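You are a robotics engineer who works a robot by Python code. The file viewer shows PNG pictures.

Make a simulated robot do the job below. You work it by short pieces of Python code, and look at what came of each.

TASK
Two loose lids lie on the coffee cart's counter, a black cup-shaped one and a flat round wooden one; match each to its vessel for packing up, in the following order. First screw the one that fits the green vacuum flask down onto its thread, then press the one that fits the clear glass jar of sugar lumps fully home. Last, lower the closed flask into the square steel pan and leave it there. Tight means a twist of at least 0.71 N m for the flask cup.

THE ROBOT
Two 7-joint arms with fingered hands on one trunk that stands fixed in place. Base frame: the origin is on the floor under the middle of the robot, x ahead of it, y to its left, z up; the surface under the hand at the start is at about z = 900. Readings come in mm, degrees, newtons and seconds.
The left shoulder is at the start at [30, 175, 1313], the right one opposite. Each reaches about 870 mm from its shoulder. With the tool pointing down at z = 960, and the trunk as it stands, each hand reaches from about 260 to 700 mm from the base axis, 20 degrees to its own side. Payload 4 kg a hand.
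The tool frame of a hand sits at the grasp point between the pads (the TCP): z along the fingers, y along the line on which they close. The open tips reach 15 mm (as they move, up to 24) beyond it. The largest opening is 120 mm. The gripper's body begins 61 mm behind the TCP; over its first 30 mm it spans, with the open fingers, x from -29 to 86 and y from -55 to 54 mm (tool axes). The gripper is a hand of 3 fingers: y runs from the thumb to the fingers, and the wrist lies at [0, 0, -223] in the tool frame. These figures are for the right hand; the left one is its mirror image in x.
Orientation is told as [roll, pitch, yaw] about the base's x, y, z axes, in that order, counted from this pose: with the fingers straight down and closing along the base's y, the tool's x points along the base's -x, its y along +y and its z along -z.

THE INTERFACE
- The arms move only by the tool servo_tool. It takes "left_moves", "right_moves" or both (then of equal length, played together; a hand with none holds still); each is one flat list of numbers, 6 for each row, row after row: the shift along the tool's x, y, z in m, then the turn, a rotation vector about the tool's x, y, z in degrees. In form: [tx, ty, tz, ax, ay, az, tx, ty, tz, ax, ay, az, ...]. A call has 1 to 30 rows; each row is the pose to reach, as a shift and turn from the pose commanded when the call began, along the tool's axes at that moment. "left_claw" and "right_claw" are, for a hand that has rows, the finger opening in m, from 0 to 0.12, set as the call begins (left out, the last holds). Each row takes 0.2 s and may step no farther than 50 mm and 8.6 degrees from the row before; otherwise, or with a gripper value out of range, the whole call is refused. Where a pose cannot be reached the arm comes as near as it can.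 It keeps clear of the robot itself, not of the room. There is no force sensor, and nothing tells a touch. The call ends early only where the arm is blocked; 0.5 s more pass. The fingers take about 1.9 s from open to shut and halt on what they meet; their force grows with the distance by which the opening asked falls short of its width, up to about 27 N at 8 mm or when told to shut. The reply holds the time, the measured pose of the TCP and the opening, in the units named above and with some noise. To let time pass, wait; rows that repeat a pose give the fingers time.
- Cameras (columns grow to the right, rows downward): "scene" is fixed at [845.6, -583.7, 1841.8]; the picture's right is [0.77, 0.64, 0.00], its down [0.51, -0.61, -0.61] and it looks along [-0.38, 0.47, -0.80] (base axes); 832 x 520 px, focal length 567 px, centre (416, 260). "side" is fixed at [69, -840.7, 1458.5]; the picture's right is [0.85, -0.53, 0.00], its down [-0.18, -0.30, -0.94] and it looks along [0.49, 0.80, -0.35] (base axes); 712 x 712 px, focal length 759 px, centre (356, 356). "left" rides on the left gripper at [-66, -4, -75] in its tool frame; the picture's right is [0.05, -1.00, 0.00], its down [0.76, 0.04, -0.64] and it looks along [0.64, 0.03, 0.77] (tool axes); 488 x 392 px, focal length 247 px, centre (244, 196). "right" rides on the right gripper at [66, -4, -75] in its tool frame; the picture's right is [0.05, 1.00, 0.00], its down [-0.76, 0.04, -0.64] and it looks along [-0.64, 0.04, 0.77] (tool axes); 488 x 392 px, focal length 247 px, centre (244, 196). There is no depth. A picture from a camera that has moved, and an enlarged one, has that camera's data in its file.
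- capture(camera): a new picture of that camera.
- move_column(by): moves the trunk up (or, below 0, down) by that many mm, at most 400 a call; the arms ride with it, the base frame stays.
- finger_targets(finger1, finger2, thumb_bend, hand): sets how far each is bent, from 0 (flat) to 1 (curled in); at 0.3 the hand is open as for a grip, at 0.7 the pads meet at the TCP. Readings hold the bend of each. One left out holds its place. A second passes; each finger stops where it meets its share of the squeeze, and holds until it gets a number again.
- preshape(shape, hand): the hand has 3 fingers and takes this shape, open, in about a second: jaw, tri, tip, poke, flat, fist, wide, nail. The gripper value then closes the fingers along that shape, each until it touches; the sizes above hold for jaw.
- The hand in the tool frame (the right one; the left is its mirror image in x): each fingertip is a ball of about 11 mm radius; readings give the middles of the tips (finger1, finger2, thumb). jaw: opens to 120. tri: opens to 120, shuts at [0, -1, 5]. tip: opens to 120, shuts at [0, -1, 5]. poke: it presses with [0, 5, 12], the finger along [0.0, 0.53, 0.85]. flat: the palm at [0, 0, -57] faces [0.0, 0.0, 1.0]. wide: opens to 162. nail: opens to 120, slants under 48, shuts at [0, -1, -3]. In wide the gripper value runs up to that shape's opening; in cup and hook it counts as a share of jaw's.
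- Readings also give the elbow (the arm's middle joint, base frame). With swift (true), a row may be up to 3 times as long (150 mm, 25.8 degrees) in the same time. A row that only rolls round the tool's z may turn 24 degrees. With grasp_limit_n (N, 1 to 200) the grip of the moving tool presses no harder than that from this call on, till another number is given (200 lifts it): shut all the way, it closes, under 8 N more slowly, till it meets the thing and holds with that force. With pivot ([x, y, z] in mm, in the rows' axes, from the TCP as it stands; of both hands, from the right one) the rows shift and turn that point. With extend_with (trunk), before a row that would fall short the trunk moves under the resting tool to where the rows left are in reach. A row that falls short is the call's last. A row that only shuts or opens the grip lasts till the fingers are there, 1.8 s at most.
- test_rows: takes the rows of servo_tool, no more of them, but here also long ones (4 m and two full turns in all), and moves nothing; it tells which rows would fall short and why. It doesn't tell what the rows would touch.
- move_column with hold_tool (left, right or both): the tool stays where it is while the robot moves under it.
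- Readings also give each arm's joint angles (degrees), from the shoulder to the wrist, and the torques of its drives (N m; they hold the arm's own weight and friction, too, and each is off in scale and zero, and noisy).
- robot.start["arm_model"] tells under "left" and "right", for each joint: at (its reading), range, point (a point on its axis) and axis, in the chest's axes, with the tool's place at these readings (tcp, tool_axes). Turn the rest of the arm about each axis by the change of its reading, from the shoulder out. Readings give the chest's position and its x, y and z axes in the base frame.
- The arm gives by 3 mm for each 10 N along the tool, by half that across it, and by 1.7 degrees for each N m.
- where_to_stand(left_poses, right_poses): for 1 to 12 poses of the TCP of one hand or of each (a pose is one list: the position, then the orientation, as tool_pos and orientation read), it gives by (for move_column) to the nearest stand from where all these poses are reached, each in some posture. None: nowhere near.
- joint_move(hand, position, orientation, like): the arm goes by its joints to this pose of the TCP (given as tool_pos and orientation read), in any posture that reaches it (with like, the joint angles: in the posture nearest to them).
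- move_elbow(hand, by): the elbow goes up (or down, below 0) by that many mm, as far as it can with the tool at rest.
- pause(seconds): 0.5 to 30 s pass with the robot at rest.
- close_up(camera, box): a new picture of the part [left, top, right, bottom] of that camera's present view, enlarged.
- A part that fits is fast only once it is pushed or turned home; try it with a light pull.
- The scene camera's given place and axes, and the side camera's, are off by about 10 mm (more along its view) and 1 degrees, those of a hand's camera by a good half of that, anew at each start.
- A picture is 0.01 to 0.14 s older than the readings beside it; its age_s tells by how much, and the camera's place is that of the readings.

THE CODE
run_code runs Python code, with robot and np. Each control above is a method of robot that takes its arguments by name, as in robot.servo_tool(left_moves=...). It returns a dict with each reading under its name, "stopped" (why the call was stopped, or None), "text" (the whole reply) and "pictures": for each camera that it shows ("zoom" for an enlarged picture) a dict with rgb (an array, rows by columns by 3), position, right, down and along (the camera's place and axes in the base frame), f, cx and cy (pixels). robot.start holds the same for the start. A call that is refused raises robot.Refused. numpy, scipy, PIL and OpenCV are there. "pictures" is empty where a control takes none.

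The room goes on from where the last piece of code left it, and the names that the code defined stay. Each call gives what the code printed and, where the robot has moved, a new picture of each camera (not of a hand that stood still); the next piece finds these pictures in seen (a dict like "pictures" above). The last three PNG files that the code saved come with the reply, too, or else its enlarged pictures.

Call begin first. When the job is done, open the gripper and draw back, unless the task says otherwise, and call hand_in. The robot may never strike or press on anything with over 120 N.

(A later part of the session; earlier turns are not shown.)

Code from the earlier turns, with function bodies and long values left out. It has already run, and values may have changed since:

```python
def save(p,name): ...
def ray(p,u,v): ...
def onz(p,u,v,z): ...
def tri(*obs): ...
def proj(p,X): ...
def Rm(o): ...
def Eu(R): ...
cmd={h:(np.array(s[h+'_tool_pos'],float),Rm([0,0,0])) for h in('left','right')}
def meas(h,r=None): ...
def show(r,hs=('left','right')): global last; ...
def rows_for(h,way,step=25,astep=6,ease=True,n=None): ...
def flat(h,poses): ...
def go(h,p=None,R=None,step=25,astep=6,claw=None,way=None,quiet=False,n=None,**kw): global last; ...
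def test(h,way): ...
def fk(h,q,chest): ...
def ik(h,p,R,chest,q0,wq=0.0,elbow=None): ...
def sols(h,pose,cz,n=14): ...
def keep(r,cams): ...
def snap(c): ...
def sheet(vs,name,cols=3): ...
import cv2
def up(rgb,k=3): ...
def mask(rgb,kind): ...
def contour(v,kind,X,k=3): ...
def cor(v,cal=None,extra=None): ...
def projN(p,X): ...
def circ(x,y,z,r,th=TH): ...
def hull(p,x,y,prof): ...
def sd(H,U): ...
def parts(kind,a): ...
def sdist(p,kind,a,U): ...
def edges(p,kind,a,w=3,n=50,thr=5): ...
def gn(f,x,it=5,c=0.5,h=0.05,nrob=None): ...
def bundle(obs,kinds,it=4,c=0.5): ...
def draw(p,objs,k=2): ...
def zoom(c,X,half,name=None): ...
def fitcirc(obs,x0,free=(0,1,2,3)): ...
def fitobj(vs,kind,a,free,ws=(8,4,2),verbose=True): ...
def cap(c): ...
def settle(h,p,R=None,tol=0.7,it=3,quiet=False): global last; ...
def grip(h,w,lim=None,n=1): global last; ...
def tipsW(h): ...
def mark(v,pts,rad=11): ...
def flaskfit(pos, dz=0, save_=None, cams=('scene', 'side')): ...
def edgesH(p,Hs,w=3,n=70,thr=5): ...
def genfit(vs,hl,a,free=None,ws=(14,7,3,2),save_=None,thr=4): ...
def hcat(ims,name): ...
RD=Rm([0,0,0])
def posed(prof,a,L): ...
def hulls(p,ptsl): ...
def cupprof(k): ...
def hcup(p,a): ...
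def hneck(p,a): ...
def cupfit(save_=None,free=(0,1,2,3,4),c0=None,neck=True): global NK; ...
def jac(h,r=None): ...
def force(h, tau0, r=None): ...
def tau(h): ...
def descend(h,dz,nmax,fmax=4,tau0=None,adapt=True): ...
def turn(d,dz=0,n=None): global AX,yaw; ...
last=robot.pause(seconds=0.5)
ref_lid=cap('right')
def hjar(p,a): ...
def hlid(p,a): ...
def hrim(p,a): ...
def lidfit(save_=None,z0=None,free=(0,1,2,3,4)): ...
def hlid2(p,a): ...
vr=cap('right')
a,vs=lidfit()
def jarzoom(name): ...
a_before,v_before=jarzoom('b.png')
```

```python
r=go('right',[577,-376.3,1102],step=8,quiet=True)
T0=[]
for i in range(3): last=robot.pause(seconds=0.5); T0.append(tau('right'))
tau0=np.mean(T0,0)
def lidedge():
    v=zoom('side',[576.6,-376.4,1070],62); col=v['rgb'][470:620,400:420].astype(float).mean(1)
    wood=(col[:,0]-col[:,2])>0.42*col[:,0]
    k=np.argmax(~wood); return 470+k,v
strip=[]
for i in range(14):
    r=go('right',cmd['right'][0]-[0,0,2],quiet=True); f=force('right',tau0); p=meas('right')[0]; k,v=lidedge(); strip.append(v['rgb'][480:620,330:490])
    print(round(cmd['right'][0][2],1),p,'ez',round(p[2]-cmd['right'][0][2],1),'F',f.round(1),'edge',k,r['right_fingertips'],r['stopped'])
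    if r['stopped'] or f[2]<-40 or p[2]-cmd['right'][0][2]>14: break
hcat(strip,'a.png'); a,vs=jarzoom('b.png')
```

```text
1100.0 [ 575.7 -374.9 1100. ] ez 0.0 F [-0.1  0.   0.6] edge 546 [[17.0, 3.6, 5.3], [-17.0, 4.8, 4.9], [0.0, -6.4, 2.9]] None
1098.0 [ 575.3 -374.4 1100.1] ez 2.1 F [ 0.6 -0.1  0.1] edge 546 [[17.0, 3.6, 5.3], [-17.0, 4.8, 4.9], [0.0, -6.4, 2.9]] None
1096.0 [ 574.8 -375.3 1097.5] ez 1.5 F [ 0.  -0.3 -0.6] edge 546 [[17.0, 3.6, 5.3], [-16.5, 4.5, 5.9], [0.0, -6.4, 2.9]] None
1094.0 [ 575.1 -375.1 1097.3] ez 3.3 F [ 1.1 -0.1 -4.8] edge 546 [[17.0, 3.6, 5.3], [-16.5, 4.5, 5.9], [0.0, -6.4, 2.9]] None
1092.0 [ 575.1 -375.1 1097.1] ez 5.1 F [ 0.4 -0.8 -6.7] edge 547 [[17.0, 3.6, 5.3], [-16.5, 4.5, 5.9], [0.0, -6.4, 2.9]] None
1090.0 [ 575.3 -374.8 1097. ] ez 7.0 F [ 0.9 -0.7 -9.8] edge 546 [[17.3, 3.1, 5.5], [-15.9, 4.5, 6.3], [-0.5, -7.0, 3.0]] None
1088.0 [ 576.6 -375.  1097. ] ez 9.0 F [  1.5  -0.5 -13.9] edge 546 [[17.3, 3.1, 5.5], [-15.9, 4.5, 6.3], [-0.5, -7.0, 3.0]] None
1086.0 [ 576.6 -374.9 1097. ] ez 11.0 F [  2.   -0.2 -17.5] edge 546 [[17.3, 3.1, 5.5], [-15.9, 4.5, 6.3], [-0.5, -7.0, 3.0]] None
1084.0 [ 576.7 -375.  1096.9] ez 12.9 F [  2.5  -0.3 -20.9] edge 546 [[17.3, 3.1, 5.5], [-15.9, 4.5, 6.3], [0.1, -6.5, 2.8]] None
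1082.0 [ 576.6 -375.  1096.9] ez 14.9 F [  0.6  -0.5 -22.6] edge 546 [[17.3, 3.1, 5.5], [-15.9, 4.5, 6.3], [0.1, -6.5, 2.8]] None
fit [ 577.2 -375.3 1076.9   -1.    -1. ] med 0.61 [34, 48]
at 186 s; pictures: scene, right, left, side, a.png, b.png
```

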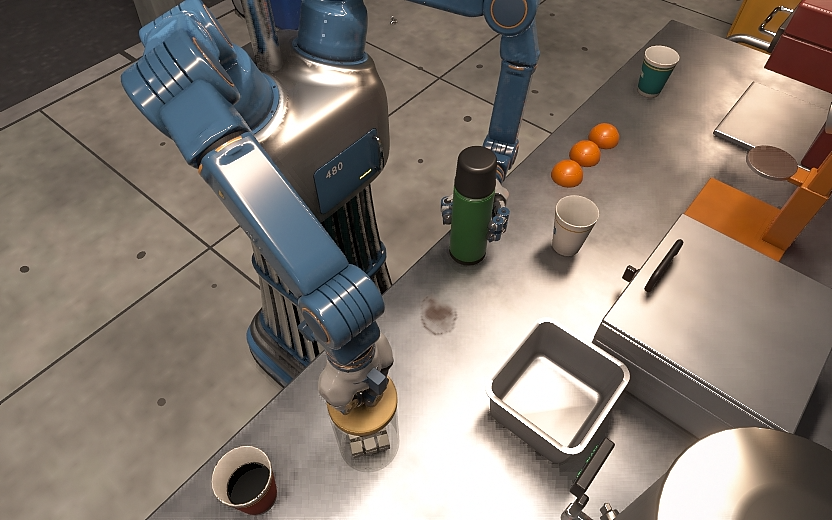

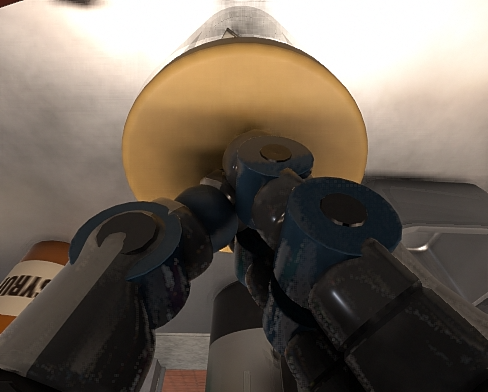

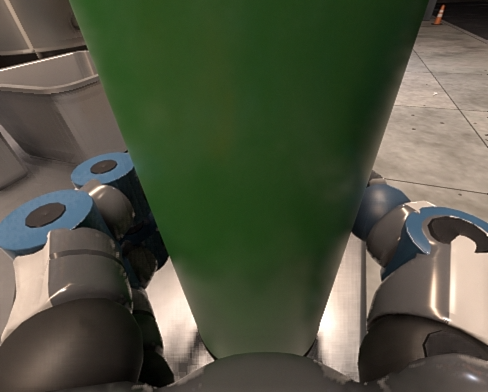

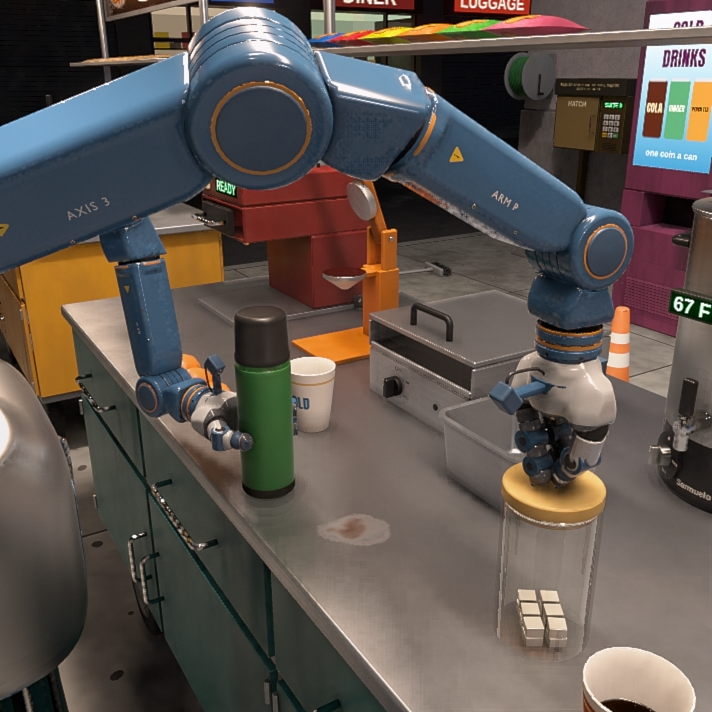

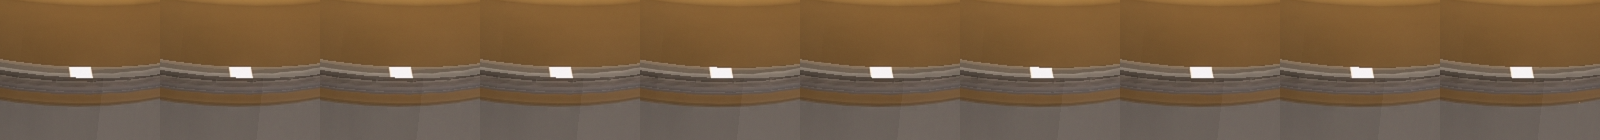

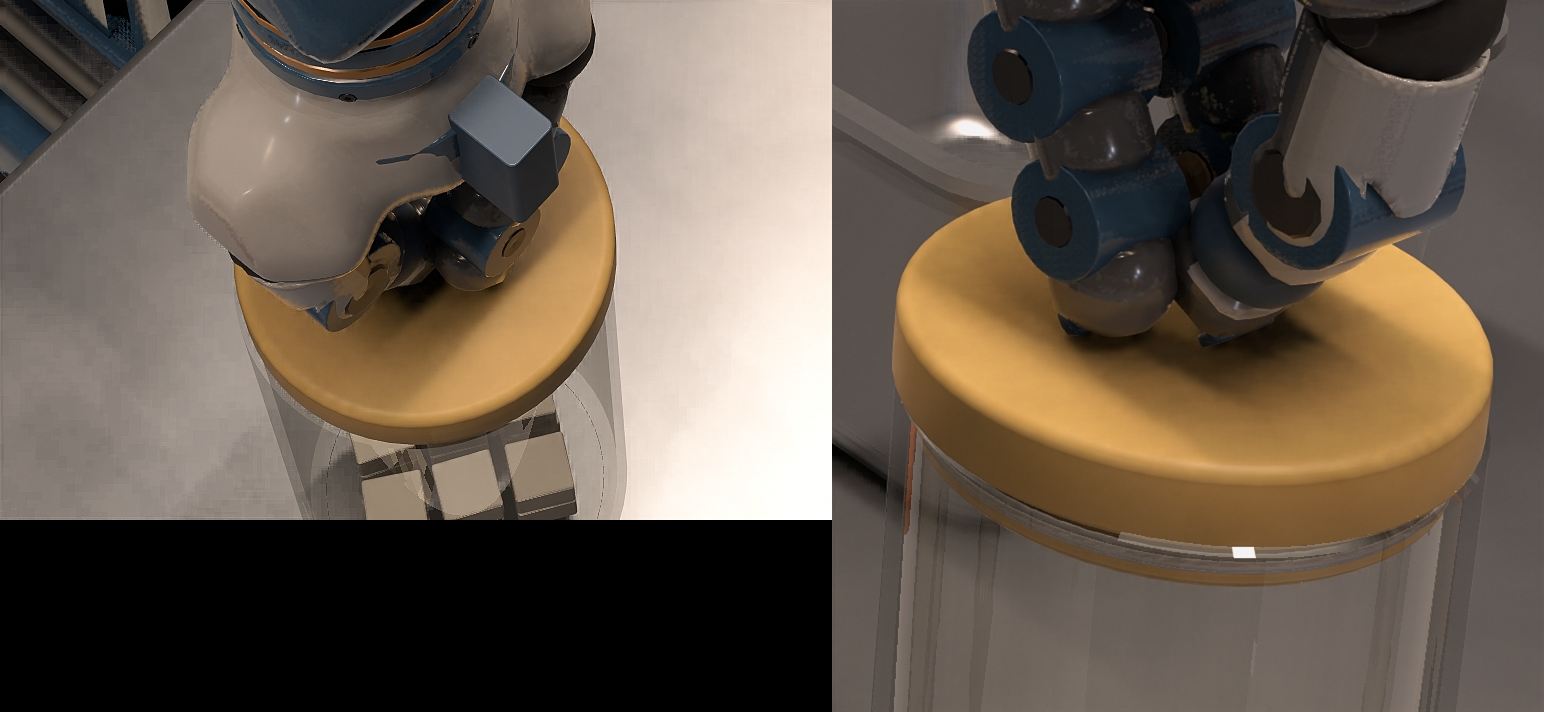

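```python
print(tau('right')-tau0, jac('right')[:,2].round(2)); show(last); print(last['chest position'],last['chest axes'])
strip=[]
for i in range(7):
    r=go('right',cmd['right'][0]-[0,0,2],quiet=True); f=force('right',tau0); p=meas('right')[0]; k,v=lidedge(); strip.append(v['rgb'][480:620,330:490])
    print(round(cmd['right'][0][2],1),p,'ez',round(p[2]-cmd['right'][0][2],1),'F',f.round(1),'edge',k,r['right_fingertips'],r['stopped'])
    if r['stopped'] or f[2]<-45 or p[2]-cmd['right'][0][2]>27 or k>551: break
hcat(strip,'a.png'); a,vs=jarzoom('b.png')
```

```text
[ 4.46333333 11.77333333 -2.44666667  6.19       -0.24       -0.27       -0.04666667] [-0.19 -0.55  0.12 -0.26  0.   -0.   -0.  ]
t 185.5 stopped None chest z 1315.1
  left [457.4  51.6 991.3] [-106.2, -89.9, 36.2] w 66.0 err [-2.6  1.6  1.3] [-0.06  0.08  0.  ]
    q [22.4, 79.6, -7.0, 94.9, 86.5, 78.4, -91.6] tau [-5.17, -14.74, 3.56, -0.19, -0.05, 1.44, 0.04] elbow [339.9, 307.9, 1294.7]
  right [ 576.6 -375.  1096.9] [0.1, -0.5, 0.1] w 0.0 err [-0.4  1.3 14.9] [ 0.1 -0.5  0.1]
    q [21.8, 52.5, 5.3, 63.7, -26.7, 59.6, -96.2] tau [-0.76, -6.64, -0.57, 0.39, -0.36, -0.36, 0.08] elbow [297.5, -332.4, 1443.2]
[-0.5, 0.4, 1315.1] [[1.0, 0.0, 0.0013], [0.0, 1.0, -0.0011], [-0.0013, 0.0011, 1.0]]
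1080.0 [ 576.6 -374.9 1096.9] ez 16.9 F [  2.6   0.3 -25.3] edge 546 [[17.3, 3.1, 5.5], [-15.9, 4.5, 6.3], [0.1, -6.5, 2.8]] None
1078.0 [ 576.7 -374.9 1096.8] ez 18.8 F [  3.7   0.8 -30.3] edge 546 [[17.3, 3.1, 5.5], [-15.9, 4.5, 6.3], [0.1, -6.5, 2.8]] None
1076.0 [ 576.7 -374.9 1096.8] ez 20.8 F [  3.9   0.8 -33.6] edge 546 [[17.3, 3.1, 5.5], [-15.9, 4.5, 6.3], [0.1, -6.5, 2.8]] None
1074.0 [ 576.7 -374.9 1096.8] ez 22.8 F [  3.7   1.5 -38.1] edge 546 [[17.3, 3.1, 5.5], [-15.9, 4.5, 6.3], [0.1, -6.5, 2.8]] None
1072.0 [ 576.7 -374.9 1096.7] ez 24.7 F [  5.    0.6 -41.6] edge 546 [[17.3, 3.1, 5.5], [-15.9, 4.5, 6.3], [0.1, -6.5, 2.8]] None
1070.0 [ 576.7 -374.9 1096.7] ez 26.7 F [  5.4   1.2 -47.1] edge 546 [[17.3, 3.1, 5.5], [-15.9, 4.5, 6.3], [0.1, -6.5, 2.8]] None
fit [ 577.3 -375.2 1076.9   -1.    -1. ] med 0.75 [32, 49]
at 188 s; pictures: scene, left, side, a.png, b.png
```

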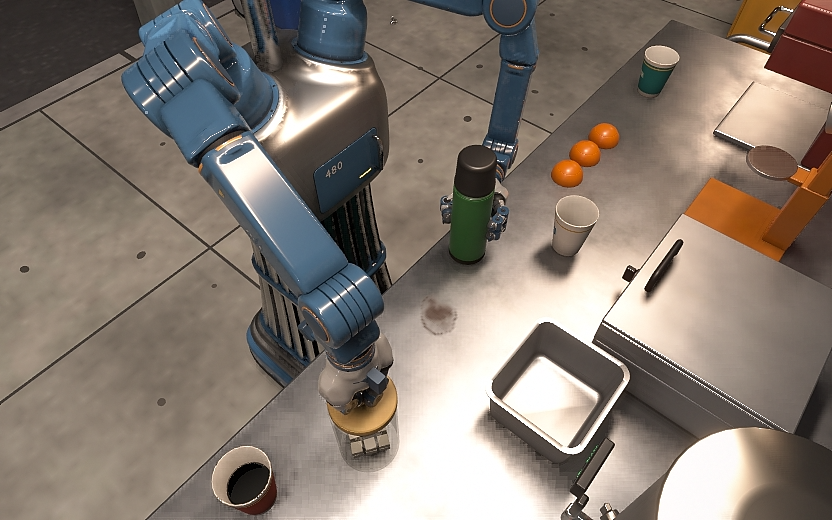

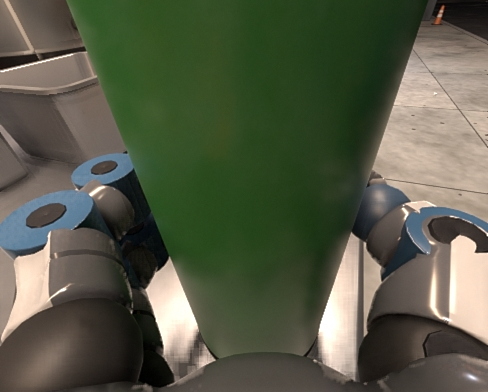

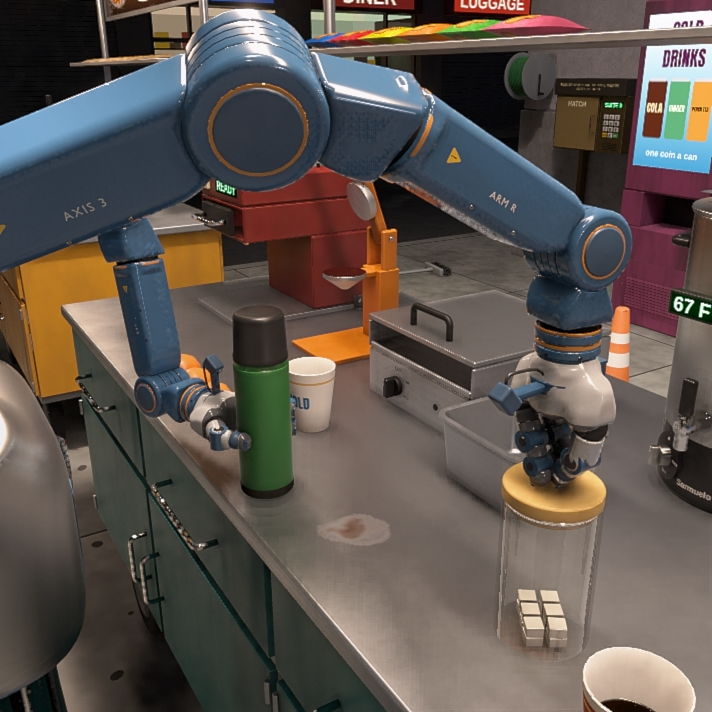

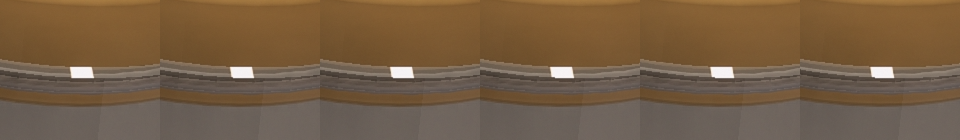

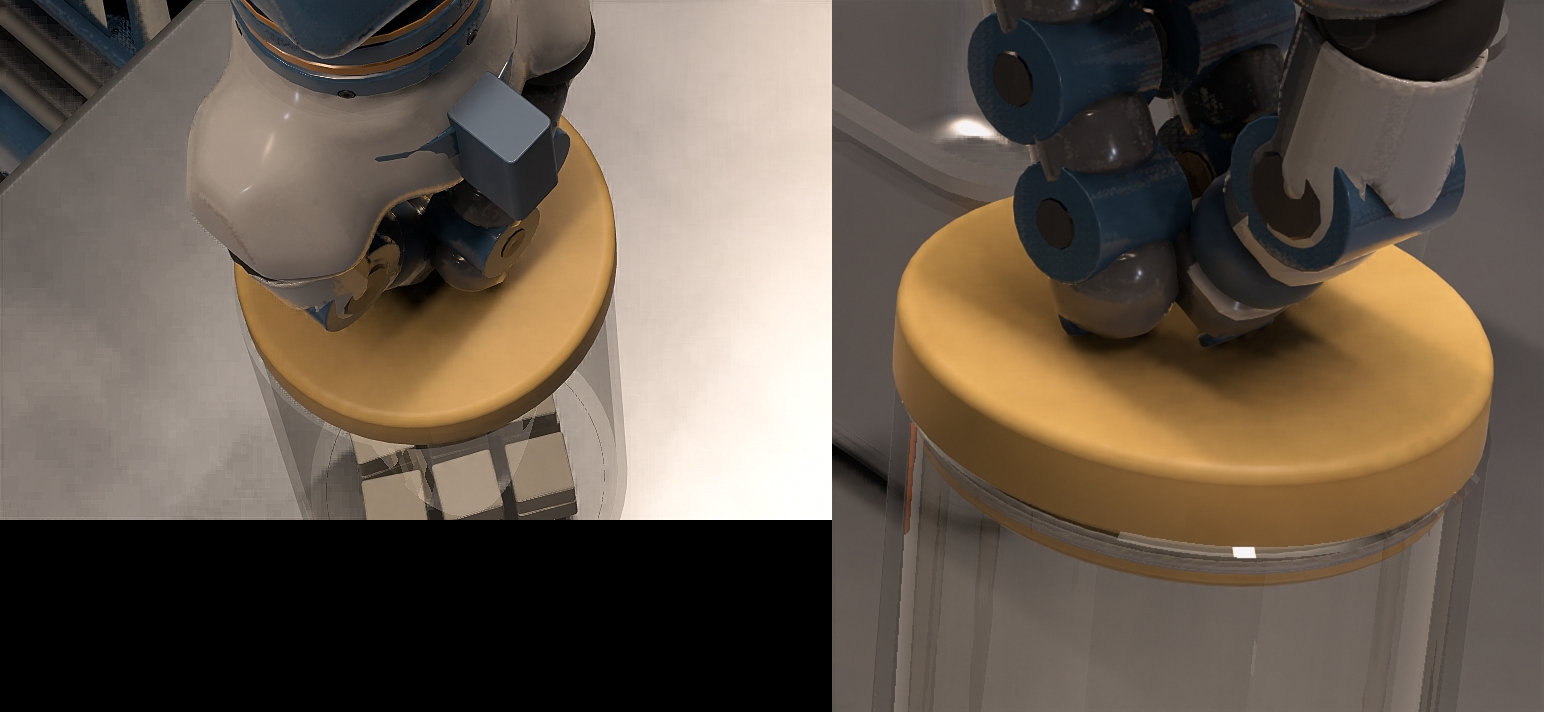

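```python
r=go('right',[577,-376.3,1098],step=5,quiet=True)
r=go('right',[577,-376.3,1150],step=15)
grip('right',120)
RV=Rm([0,-32,0])
tgt=np.array([577-150,-376,1062])+RV@np.array([0,0,0])
camoff=RV@np.array([66,-4,-75.]); pv=np.array([577-235,-376,1066])-camoff; print(pv,camoff)
test('right',[([450,-376,1150],RV),(pv,RV)])
```

```text
t 190.8 stopped None chest z 1314.6
  right [ 577.3 -375.2 1153.8] [0.1, -0.1, 0.2] w 0.0 err [0.3 1.1 3.8] [ 0.1 -0.1  0.2]
    q [20.1, 47.7, 5.9, 62.7, -25.8, 66.1, -96.6] tau [-5.46, -17.63, 1.8, -6.06, -0.08, -0.03, 0.08] elbow [288.1, -326.6, 1469.0]
grip right w 119.7 bend [0.31, 0.31, 0.3] tips [[15.8, 65.0, 7.2], [-14.4, 68.4, 6.3], [0.3, -71.4, 3.8]] None
[ 437.71511916 -372.         1037.37106423] [-95.71511916  -4.          28.62893577]
every row is in reach
right fingertips at the last pose, as now bent (base frame): [[429.0, -306.0, 1024.0], [453.0, -303.0, 1041.0], [439.0, -442.0, 1035.0]]
at 192 s; pictures: scene, right, left, side
```

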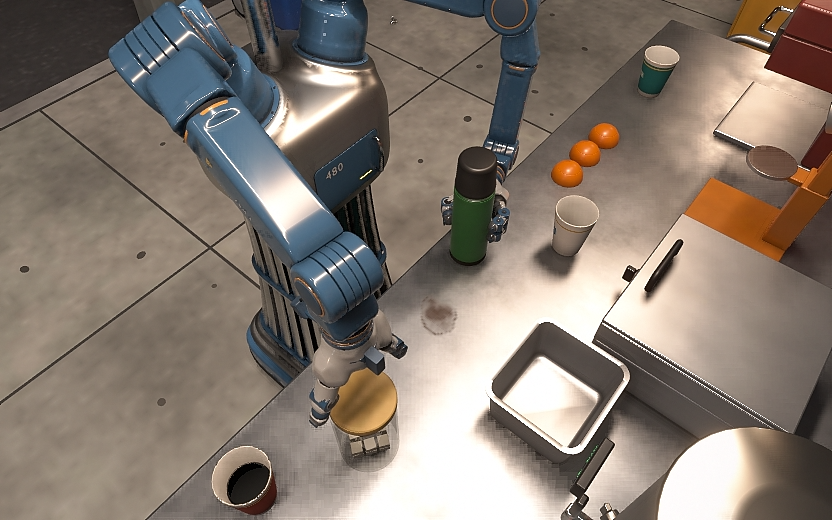

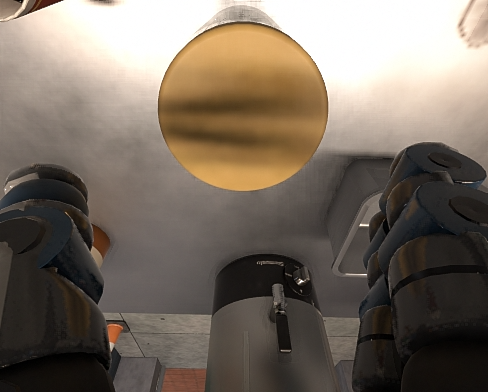

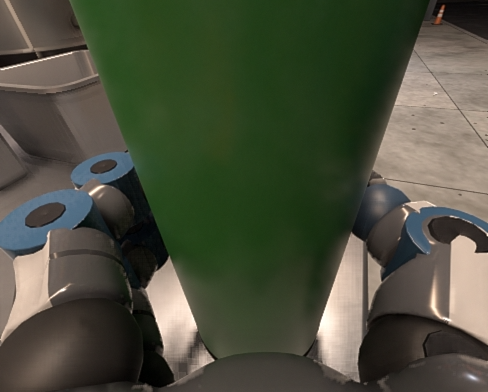

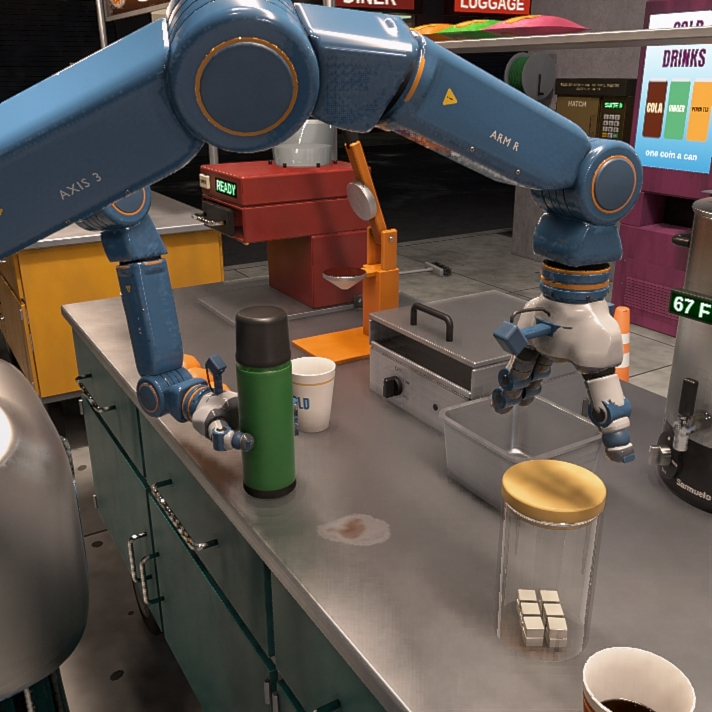

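```python
r=go('right',way=[([445,-372,1150],RV),(pv-[0,0,4],RV)],step=20,astep=5)
last=robot.pause(seconds=0.5)
vz=zoom('right',[577,-376,1066],64); print(vz['position'],cor(vz)['position'])
vz2=zoom('right',[527,-376,1063],33)
hcat([up(vz['rgb'][::-1,::-1].copy(),2),up(vz2['rgb'][::-1,::-1].copy(),2)],'a.png')
```

```text
t 195.0 stopped None chest z 1313.0
  right [ 435.5 -371.3 1035.6] [0.2, -32.1, 0.0] w 119.6 err [-2.2  0.7  2.2] [ 0.17 -0.1   0.11]
    q [30.3, 33.8, -7.6, 125.1, -28.2, -17.8, -101.3] tau [-3.14, -13.0, 1.0, -3.32, -0.17, -0.81, 0.12] elbow [211.3, -368.0, 1520.7]
[ 342.6 -375.9 1063.3] [ 348.4854035  -373.96625001 1057.7679111 ]
at 195 s; pictures: scene, right, side, a.png
```

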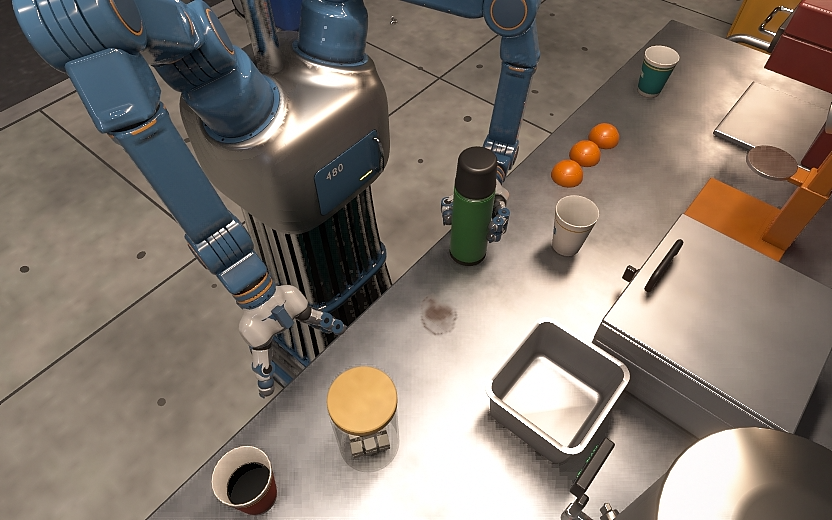

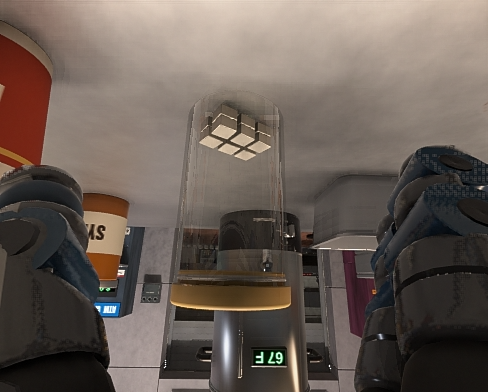

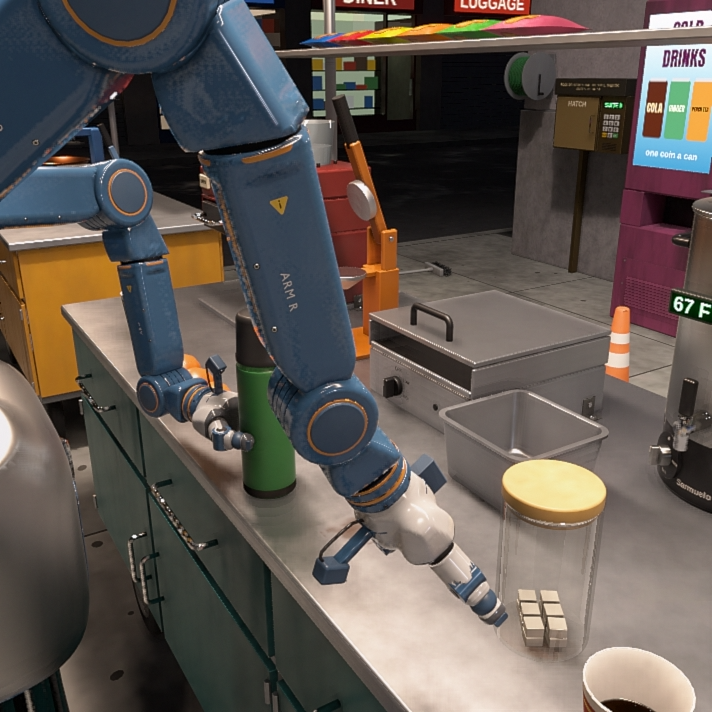

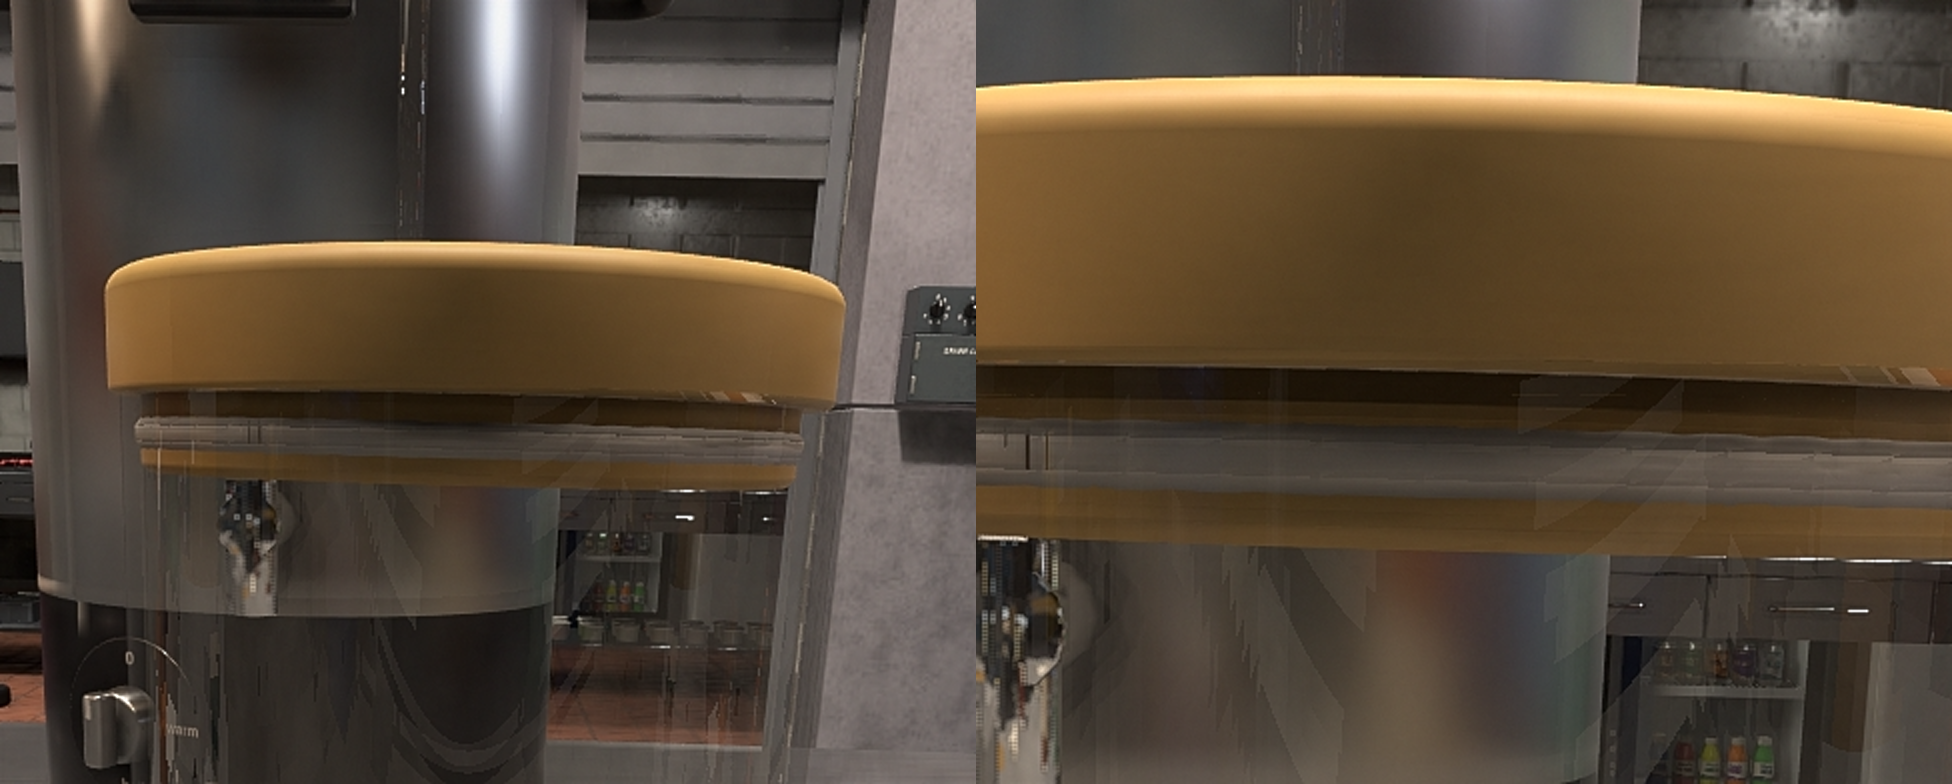

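```python
r=go('right',way=[([445,-372,1150],RV),([577,-375.6,1140],RD),([577,-375.6,1100],RD)],step=20,astep=5,quiet=True)
settle('right',[577,-375.6,1100],tol=1.2,it=2)
r=go('right',cmd['right'][0]-[0,0,23],step=6)
grip('right',104); grip('right',0,5); grip('right',0,14,n=2)
T0=[]
for i in range(2): last=robot.pause(seconds=0.5); T0.append(tau('right'))
tau0=np.mean(T0,0); show(last,('right',))
v0=zoom('side',[577,-376,985],105)
for i in range(4):
    r=go('right',cmd['right'][0]+[0,0,1.6],quiet=True); print(meas('right')[0],cmd['right'][0][2],force('right',tau0).round(1),r['right_width'])
v1=zoom('side',[577,-376,985],105)
hcat([v0['rgb'],v1['rgb']],'a.png')
def shift(v0,v1,box):
    l,t,r_,b=box; g0=cv2.cvtColor(v0['rgb'],cv2.COLOR_RGB2GRAY); g1=cv2.cvtColor(v1['rgb'],cv2.COLOR_RGB2GRAY)
    m=cv2.matchTemplate(g1[max(t-40,0):b+40,l-40:r_+40],g0[t:b,l:r_],cv2.TM_CCOEFF_NORMED); _,mx,_,loc=cv2.minMaxLoc(m); return loc[0]-40,loc[1]-(t-max(t-40,0)),round(mx,2)
print('sugar shift px',shift(v0,v1,(250,440,440,655)))
```

```text
t 199.9 stopped None chest z 1313.1
  right [ 577.3 -375.1 1100.1] [0.0, 0.2, 0.1] w 119.4 err [-0.1 -0.5  0.9] [-0.   0.2  0.1]
    q [21.0, 52.0, 4.5, 63.6, -26.2, 60.7, -96.3] tau [-5.11, -18.48, 1.69, -5.49, -0.06, -0.07, 0.08] elbow [297.8, -329.7, 1444.4]
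   to target [0.3 0.5 0.1]
t 201.1 stopped None chest z 1313.1
  right [ 576.9 -375.  1076.2] [0.0, 0.2, 0.1] w 119.4 err [-0.5 -0.4  0. ] [-0.   0.2  0.1]
    q [21.4, 54.3, 4.2, 63.4, -26.5, 58.5, -96.0] tau [-5.32, -18.51, 2.31, -5.59, -0.1, -0.1, 0.1] elbow [300.3, -329.3, 1431.4]
grip right w 104.0 bend [0.35, 0.36, 0.35] tips [[15.8, 62.1, 3.9], [-15.3, 62.0, 5.1], [-0.6, -63.8, 3.4]] None
grip right w 95.2 bend [0.4, 0.39, 0.37] tips [[14.6, 55.9, 5.0], [-15.2, 56.8, 5.3], [0.0, -62.1, 2.6]] None
grip right w 93.1 bend [0.4, 0.4, 0.39] tips [[14.6, 55.9, 5.0], [-15.4, 55.9, 5.1], [0.6, -58.4, 3.7]] None
t 205.4 stopped None chest z 1313.1
  right [ 577.1 -373.3 1075.6] [0.0, 0.2, 0.1] w 93.1 err [-0.3  1.3 -0.6] [-0.   0.2  0.1]
    q [21.4, 54.3, 4.2, 63.6, -26.5, 58.4, -96.0] tau [-5.6, -18.73, 2.19, -5.99, 0.01, -0.08, 0.12] elbow [302.6, -330.9, 1431.6]
[ 578.  -373.3 1077.6] 1077.8 [-0.5  0.4  1.1] 93.2
[ 576.9 -374.4 1079.5] 1079.3999999999999 [ 0.  -0.9  0.2] 93.2
[ 576.  -373.2 1081.5] 1080.9999999999998 [-0.  -0.6 -0.7] 93.0
[ 578.3 -373.6 1082.4] 1082.5999999999997 [-0.6 -0.5  0.9] 93.0
sugar shift px (0, 0, 0.99)
at 208 s; pictures: scene, right, side, a.png
```

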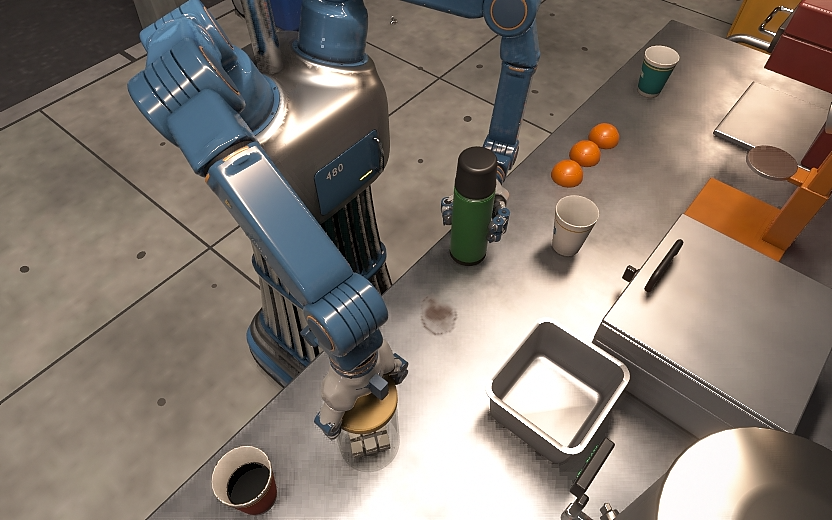

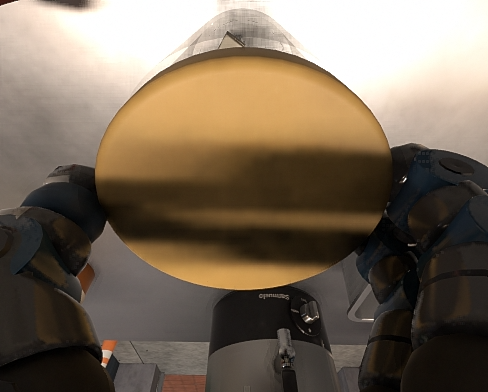

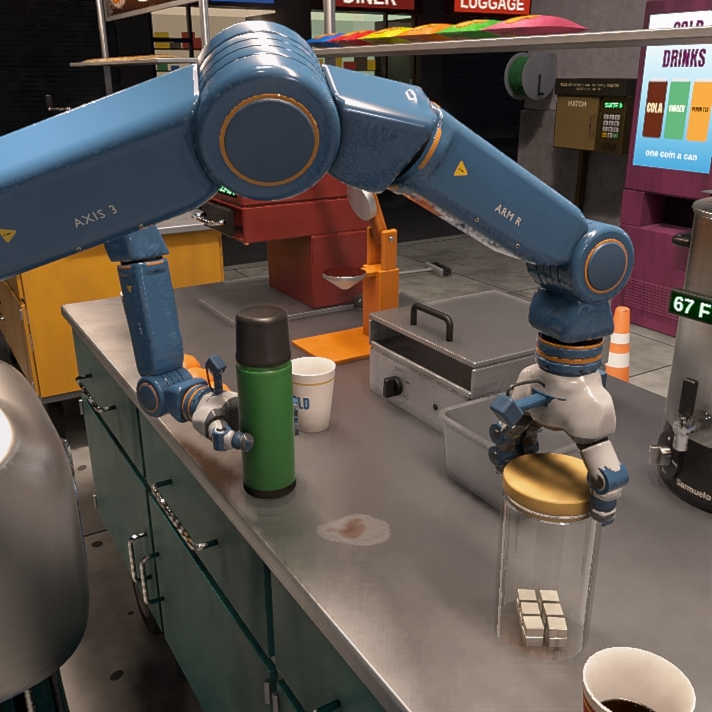

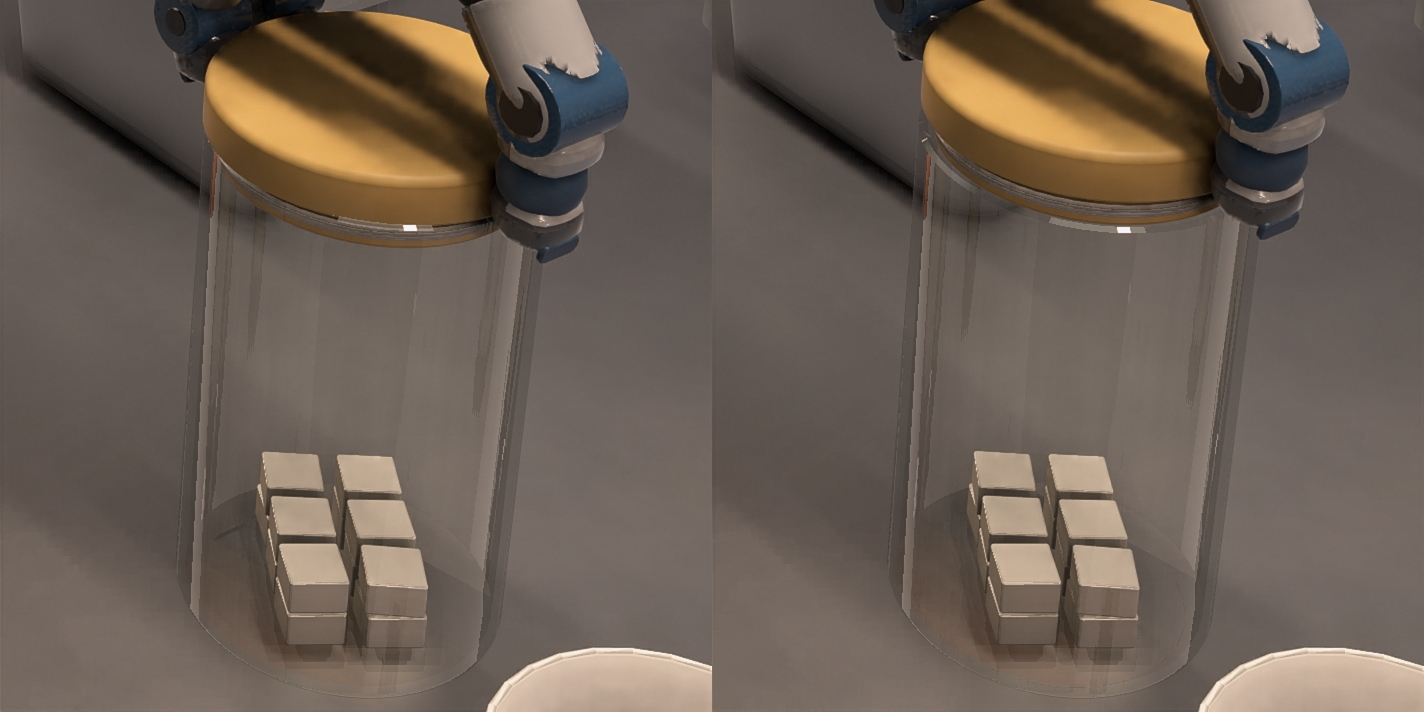

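```python
def crop(rgb,box,k=5,gain=None):
    l,t,r_,b=box; c=rgb[t:b,l:r_].astype(float); lo,hi=np.percentile(c,1),np.percentile(c,99 if gain is None else gain)
    return up(np.clip((c-lo)/(hi-lo)*255,0,255).astype(np.uint8),k)
e=vz['rgb'][::-1,::-1]
hcat([crop(e,(40,150,120,270),6),crop(e,(360,150,440,270),6),crop(vz2['rgb'][::-1,::-1],(380,150,488,270),6)],'a.png')
sv=v_before[1]['rgb']
hcat([crop(sv,(35,330,135,480),5,90),crop(sv,(590,400,690,550),5,90),crop(sv,(350,500,470,610),6)],'b.png')
sc=v_before[0]['rgb']
hcat([crop(sc,(215,250,315,400),5),crop(sc,(560,200,660,350),5)],'c.png')
```

```text
at 208 s; pictures: a.png, b.png, c.png
```

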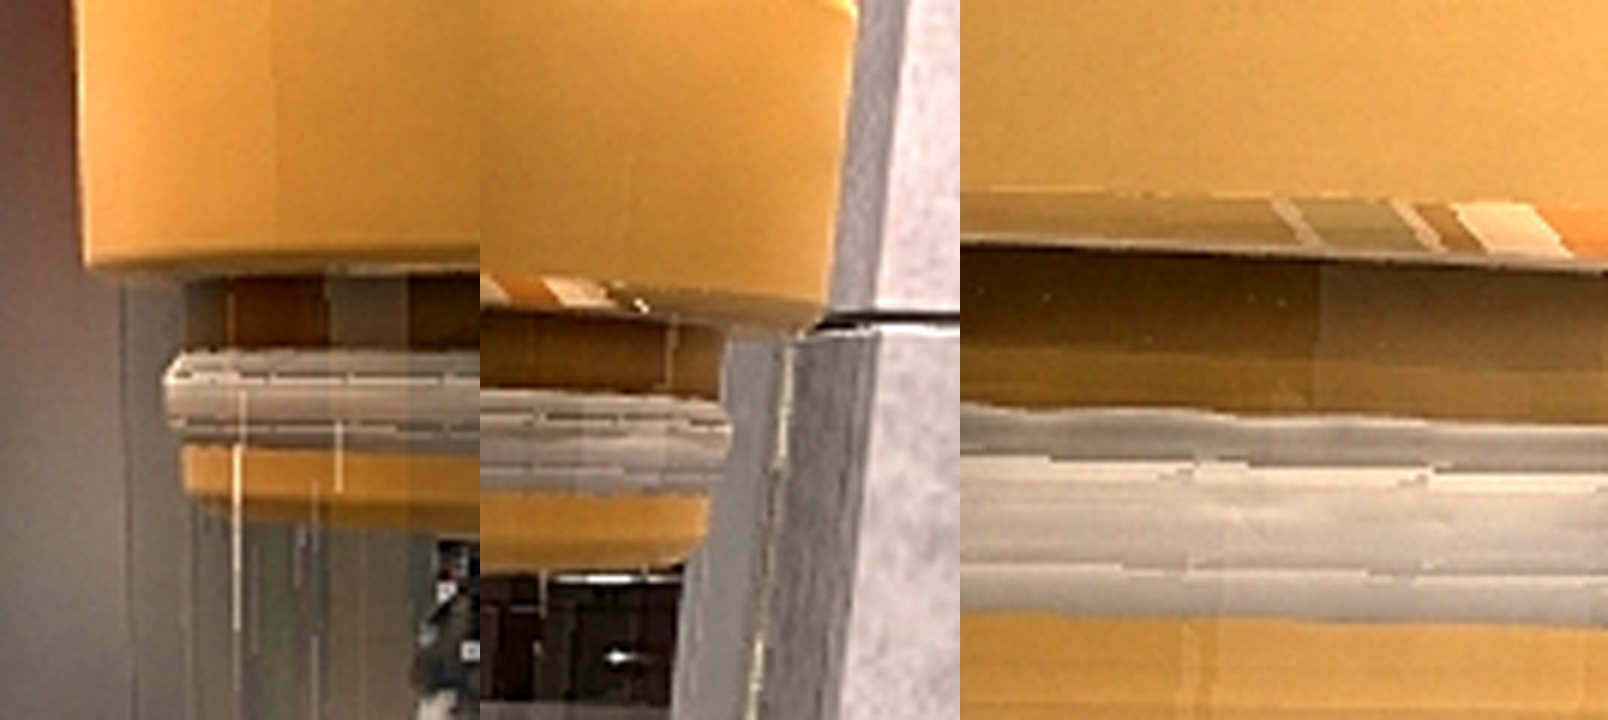

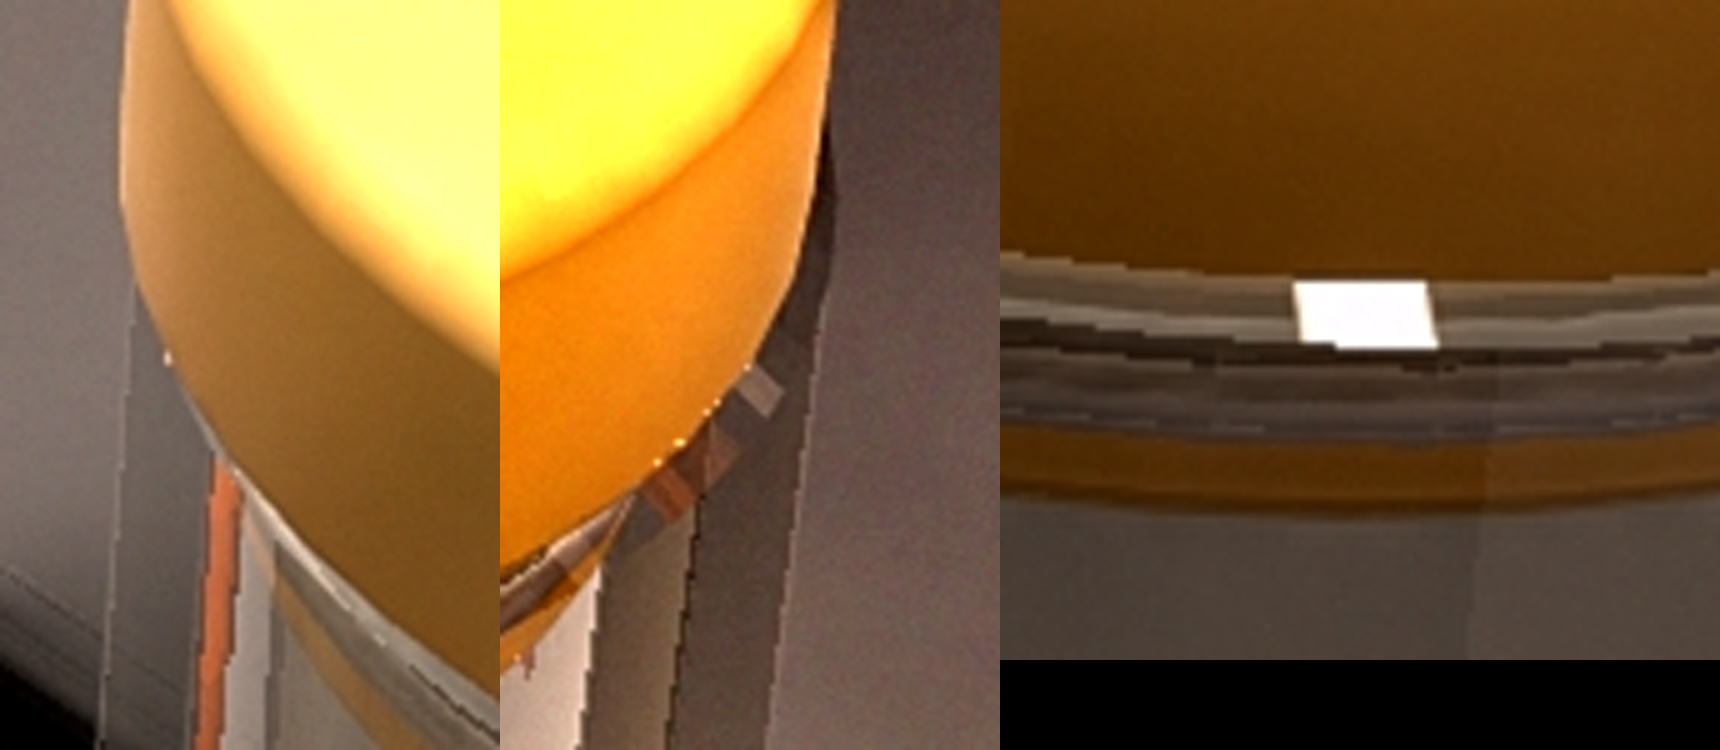

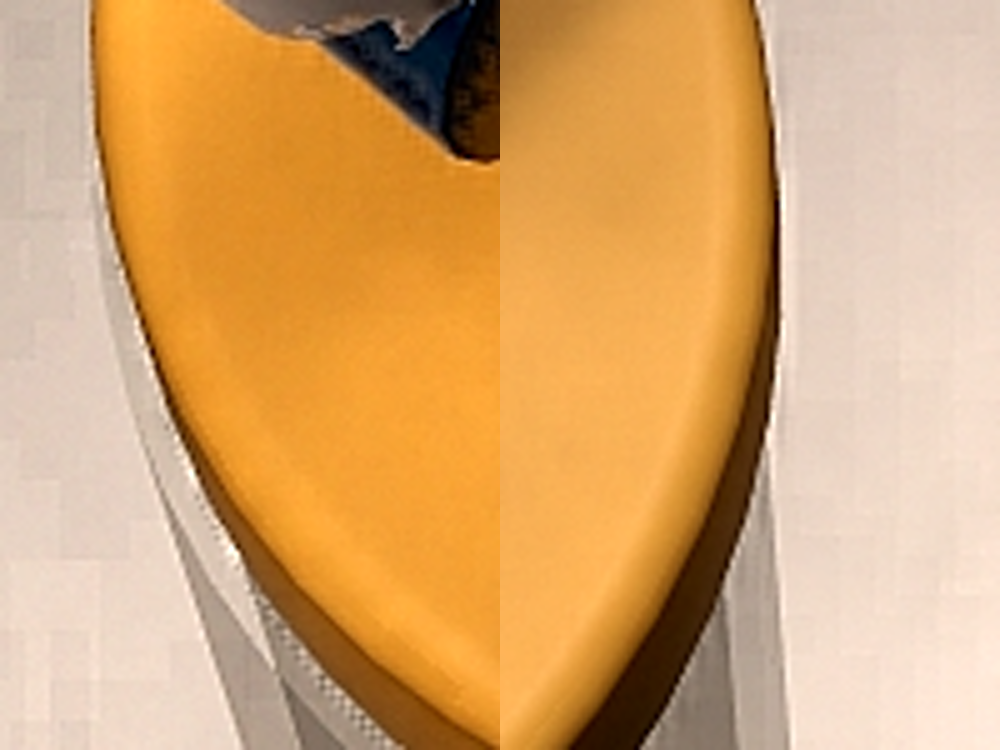

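```python
import io,contextlib
def q(f,*a,**k):
    with contextlib.redirect_stdout(io.StringIO()): return f(*a,**k)
TG=np.array([576.1,-377.0])
def lidpos(z0):
    vs=[zoom('scene',[576.6,-376.4,1065],48),zoom('side',[576.6,-376.4,1070],70)]
    a=q(genfit,vs,hlid,np.r_[TG+[.5,.5],z0,-.9,-.8],free=(0,1,2),ws=(14,6,3,2),thr=6); return a[:3],vs
p,vs=lidpos(1083.5); print(p.round(1))
for i in range(14):
    e=TG-p[:2]; ok=np.linalg.norm(e)<0.9
    dz=-1.2 if (ok or p[2]>1081.5) else 0
    r=go('right',cmd['right'][0]+[*(e*0.55),dz],quiet=True)
    f=force('right',tau0); p,vs=lidpos(p[2]+dz)
    print(cmd['right'][0].round(1),meas('right')[0],'lid',(p-[*TG,1076.9]).round(1),'F',f.round(1))
    if f[2]<-3 or p[2]<1077.3: break
hcat([v['rgb'] for v in vs],'b.png')
```

```text
[ 577.5 -374.4 1084.8]
[ 576.6 -376.  1081.4] [ 576.7 -376.3 1082.6] lid [0.2 1.1 8.7] F [ 0.2 -1.  -0.6]
[ 576.6 -376.6 1080.2] [ 575.2 -377.  1081.1] lid [-0.5  1.4  6.5] F [-0.2 -1.1  0.5]
[ 576.8 -377.4 1079. ] [ 576.9 -376.9 1079.9] lid [ 0.4 -0.9  5.5] F [ 0.1 -0.5 -0.7]
[ 576.6 -376.9 1077.8] [ 575.8 -377.  1079. ] lid [-0.2  0.5  4.2] F [-0.1 -0.6  0.3]
[ 576.7 -377.2 1076.6] [ 576.1 -376.2 1077.9] lid [ 0.6 -0.1  2.8] F [ 0.3 -0.9 -0.7]
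[ 576.4 -377.1 1075.4] [ 575.7 -377.4 1075.5] lid [-0.7 -0.7  0.7] F [ 0.1 -1.  -0.1]
[ 576.8 -376.8 1075.4] [ 575.8 -377.3 1075.5] lid [-0.6 -0.7  0.7] F [-0. -1. -0.]
[ 577.1 -376.4 1075.4] [ 576.8 -374.7 1075.7] lid [0.2 0.6 0.8] F [ 0.1 -0.4  0.4]
[ 577.  -376.7 1074.2] [ 574.9 -375.8 1075.7] lid [0.1 0.3 0.4] F [-1.4 -0.9 -0.7]
[ 577.  -376.9 1073. ] [ 574.6 -376.  1075.4] lid [-0.1  0.2  0.1] F [-0.3 -1.4 -3.8]
at 213 s; pictures: scene, right, left, side, b.png
```

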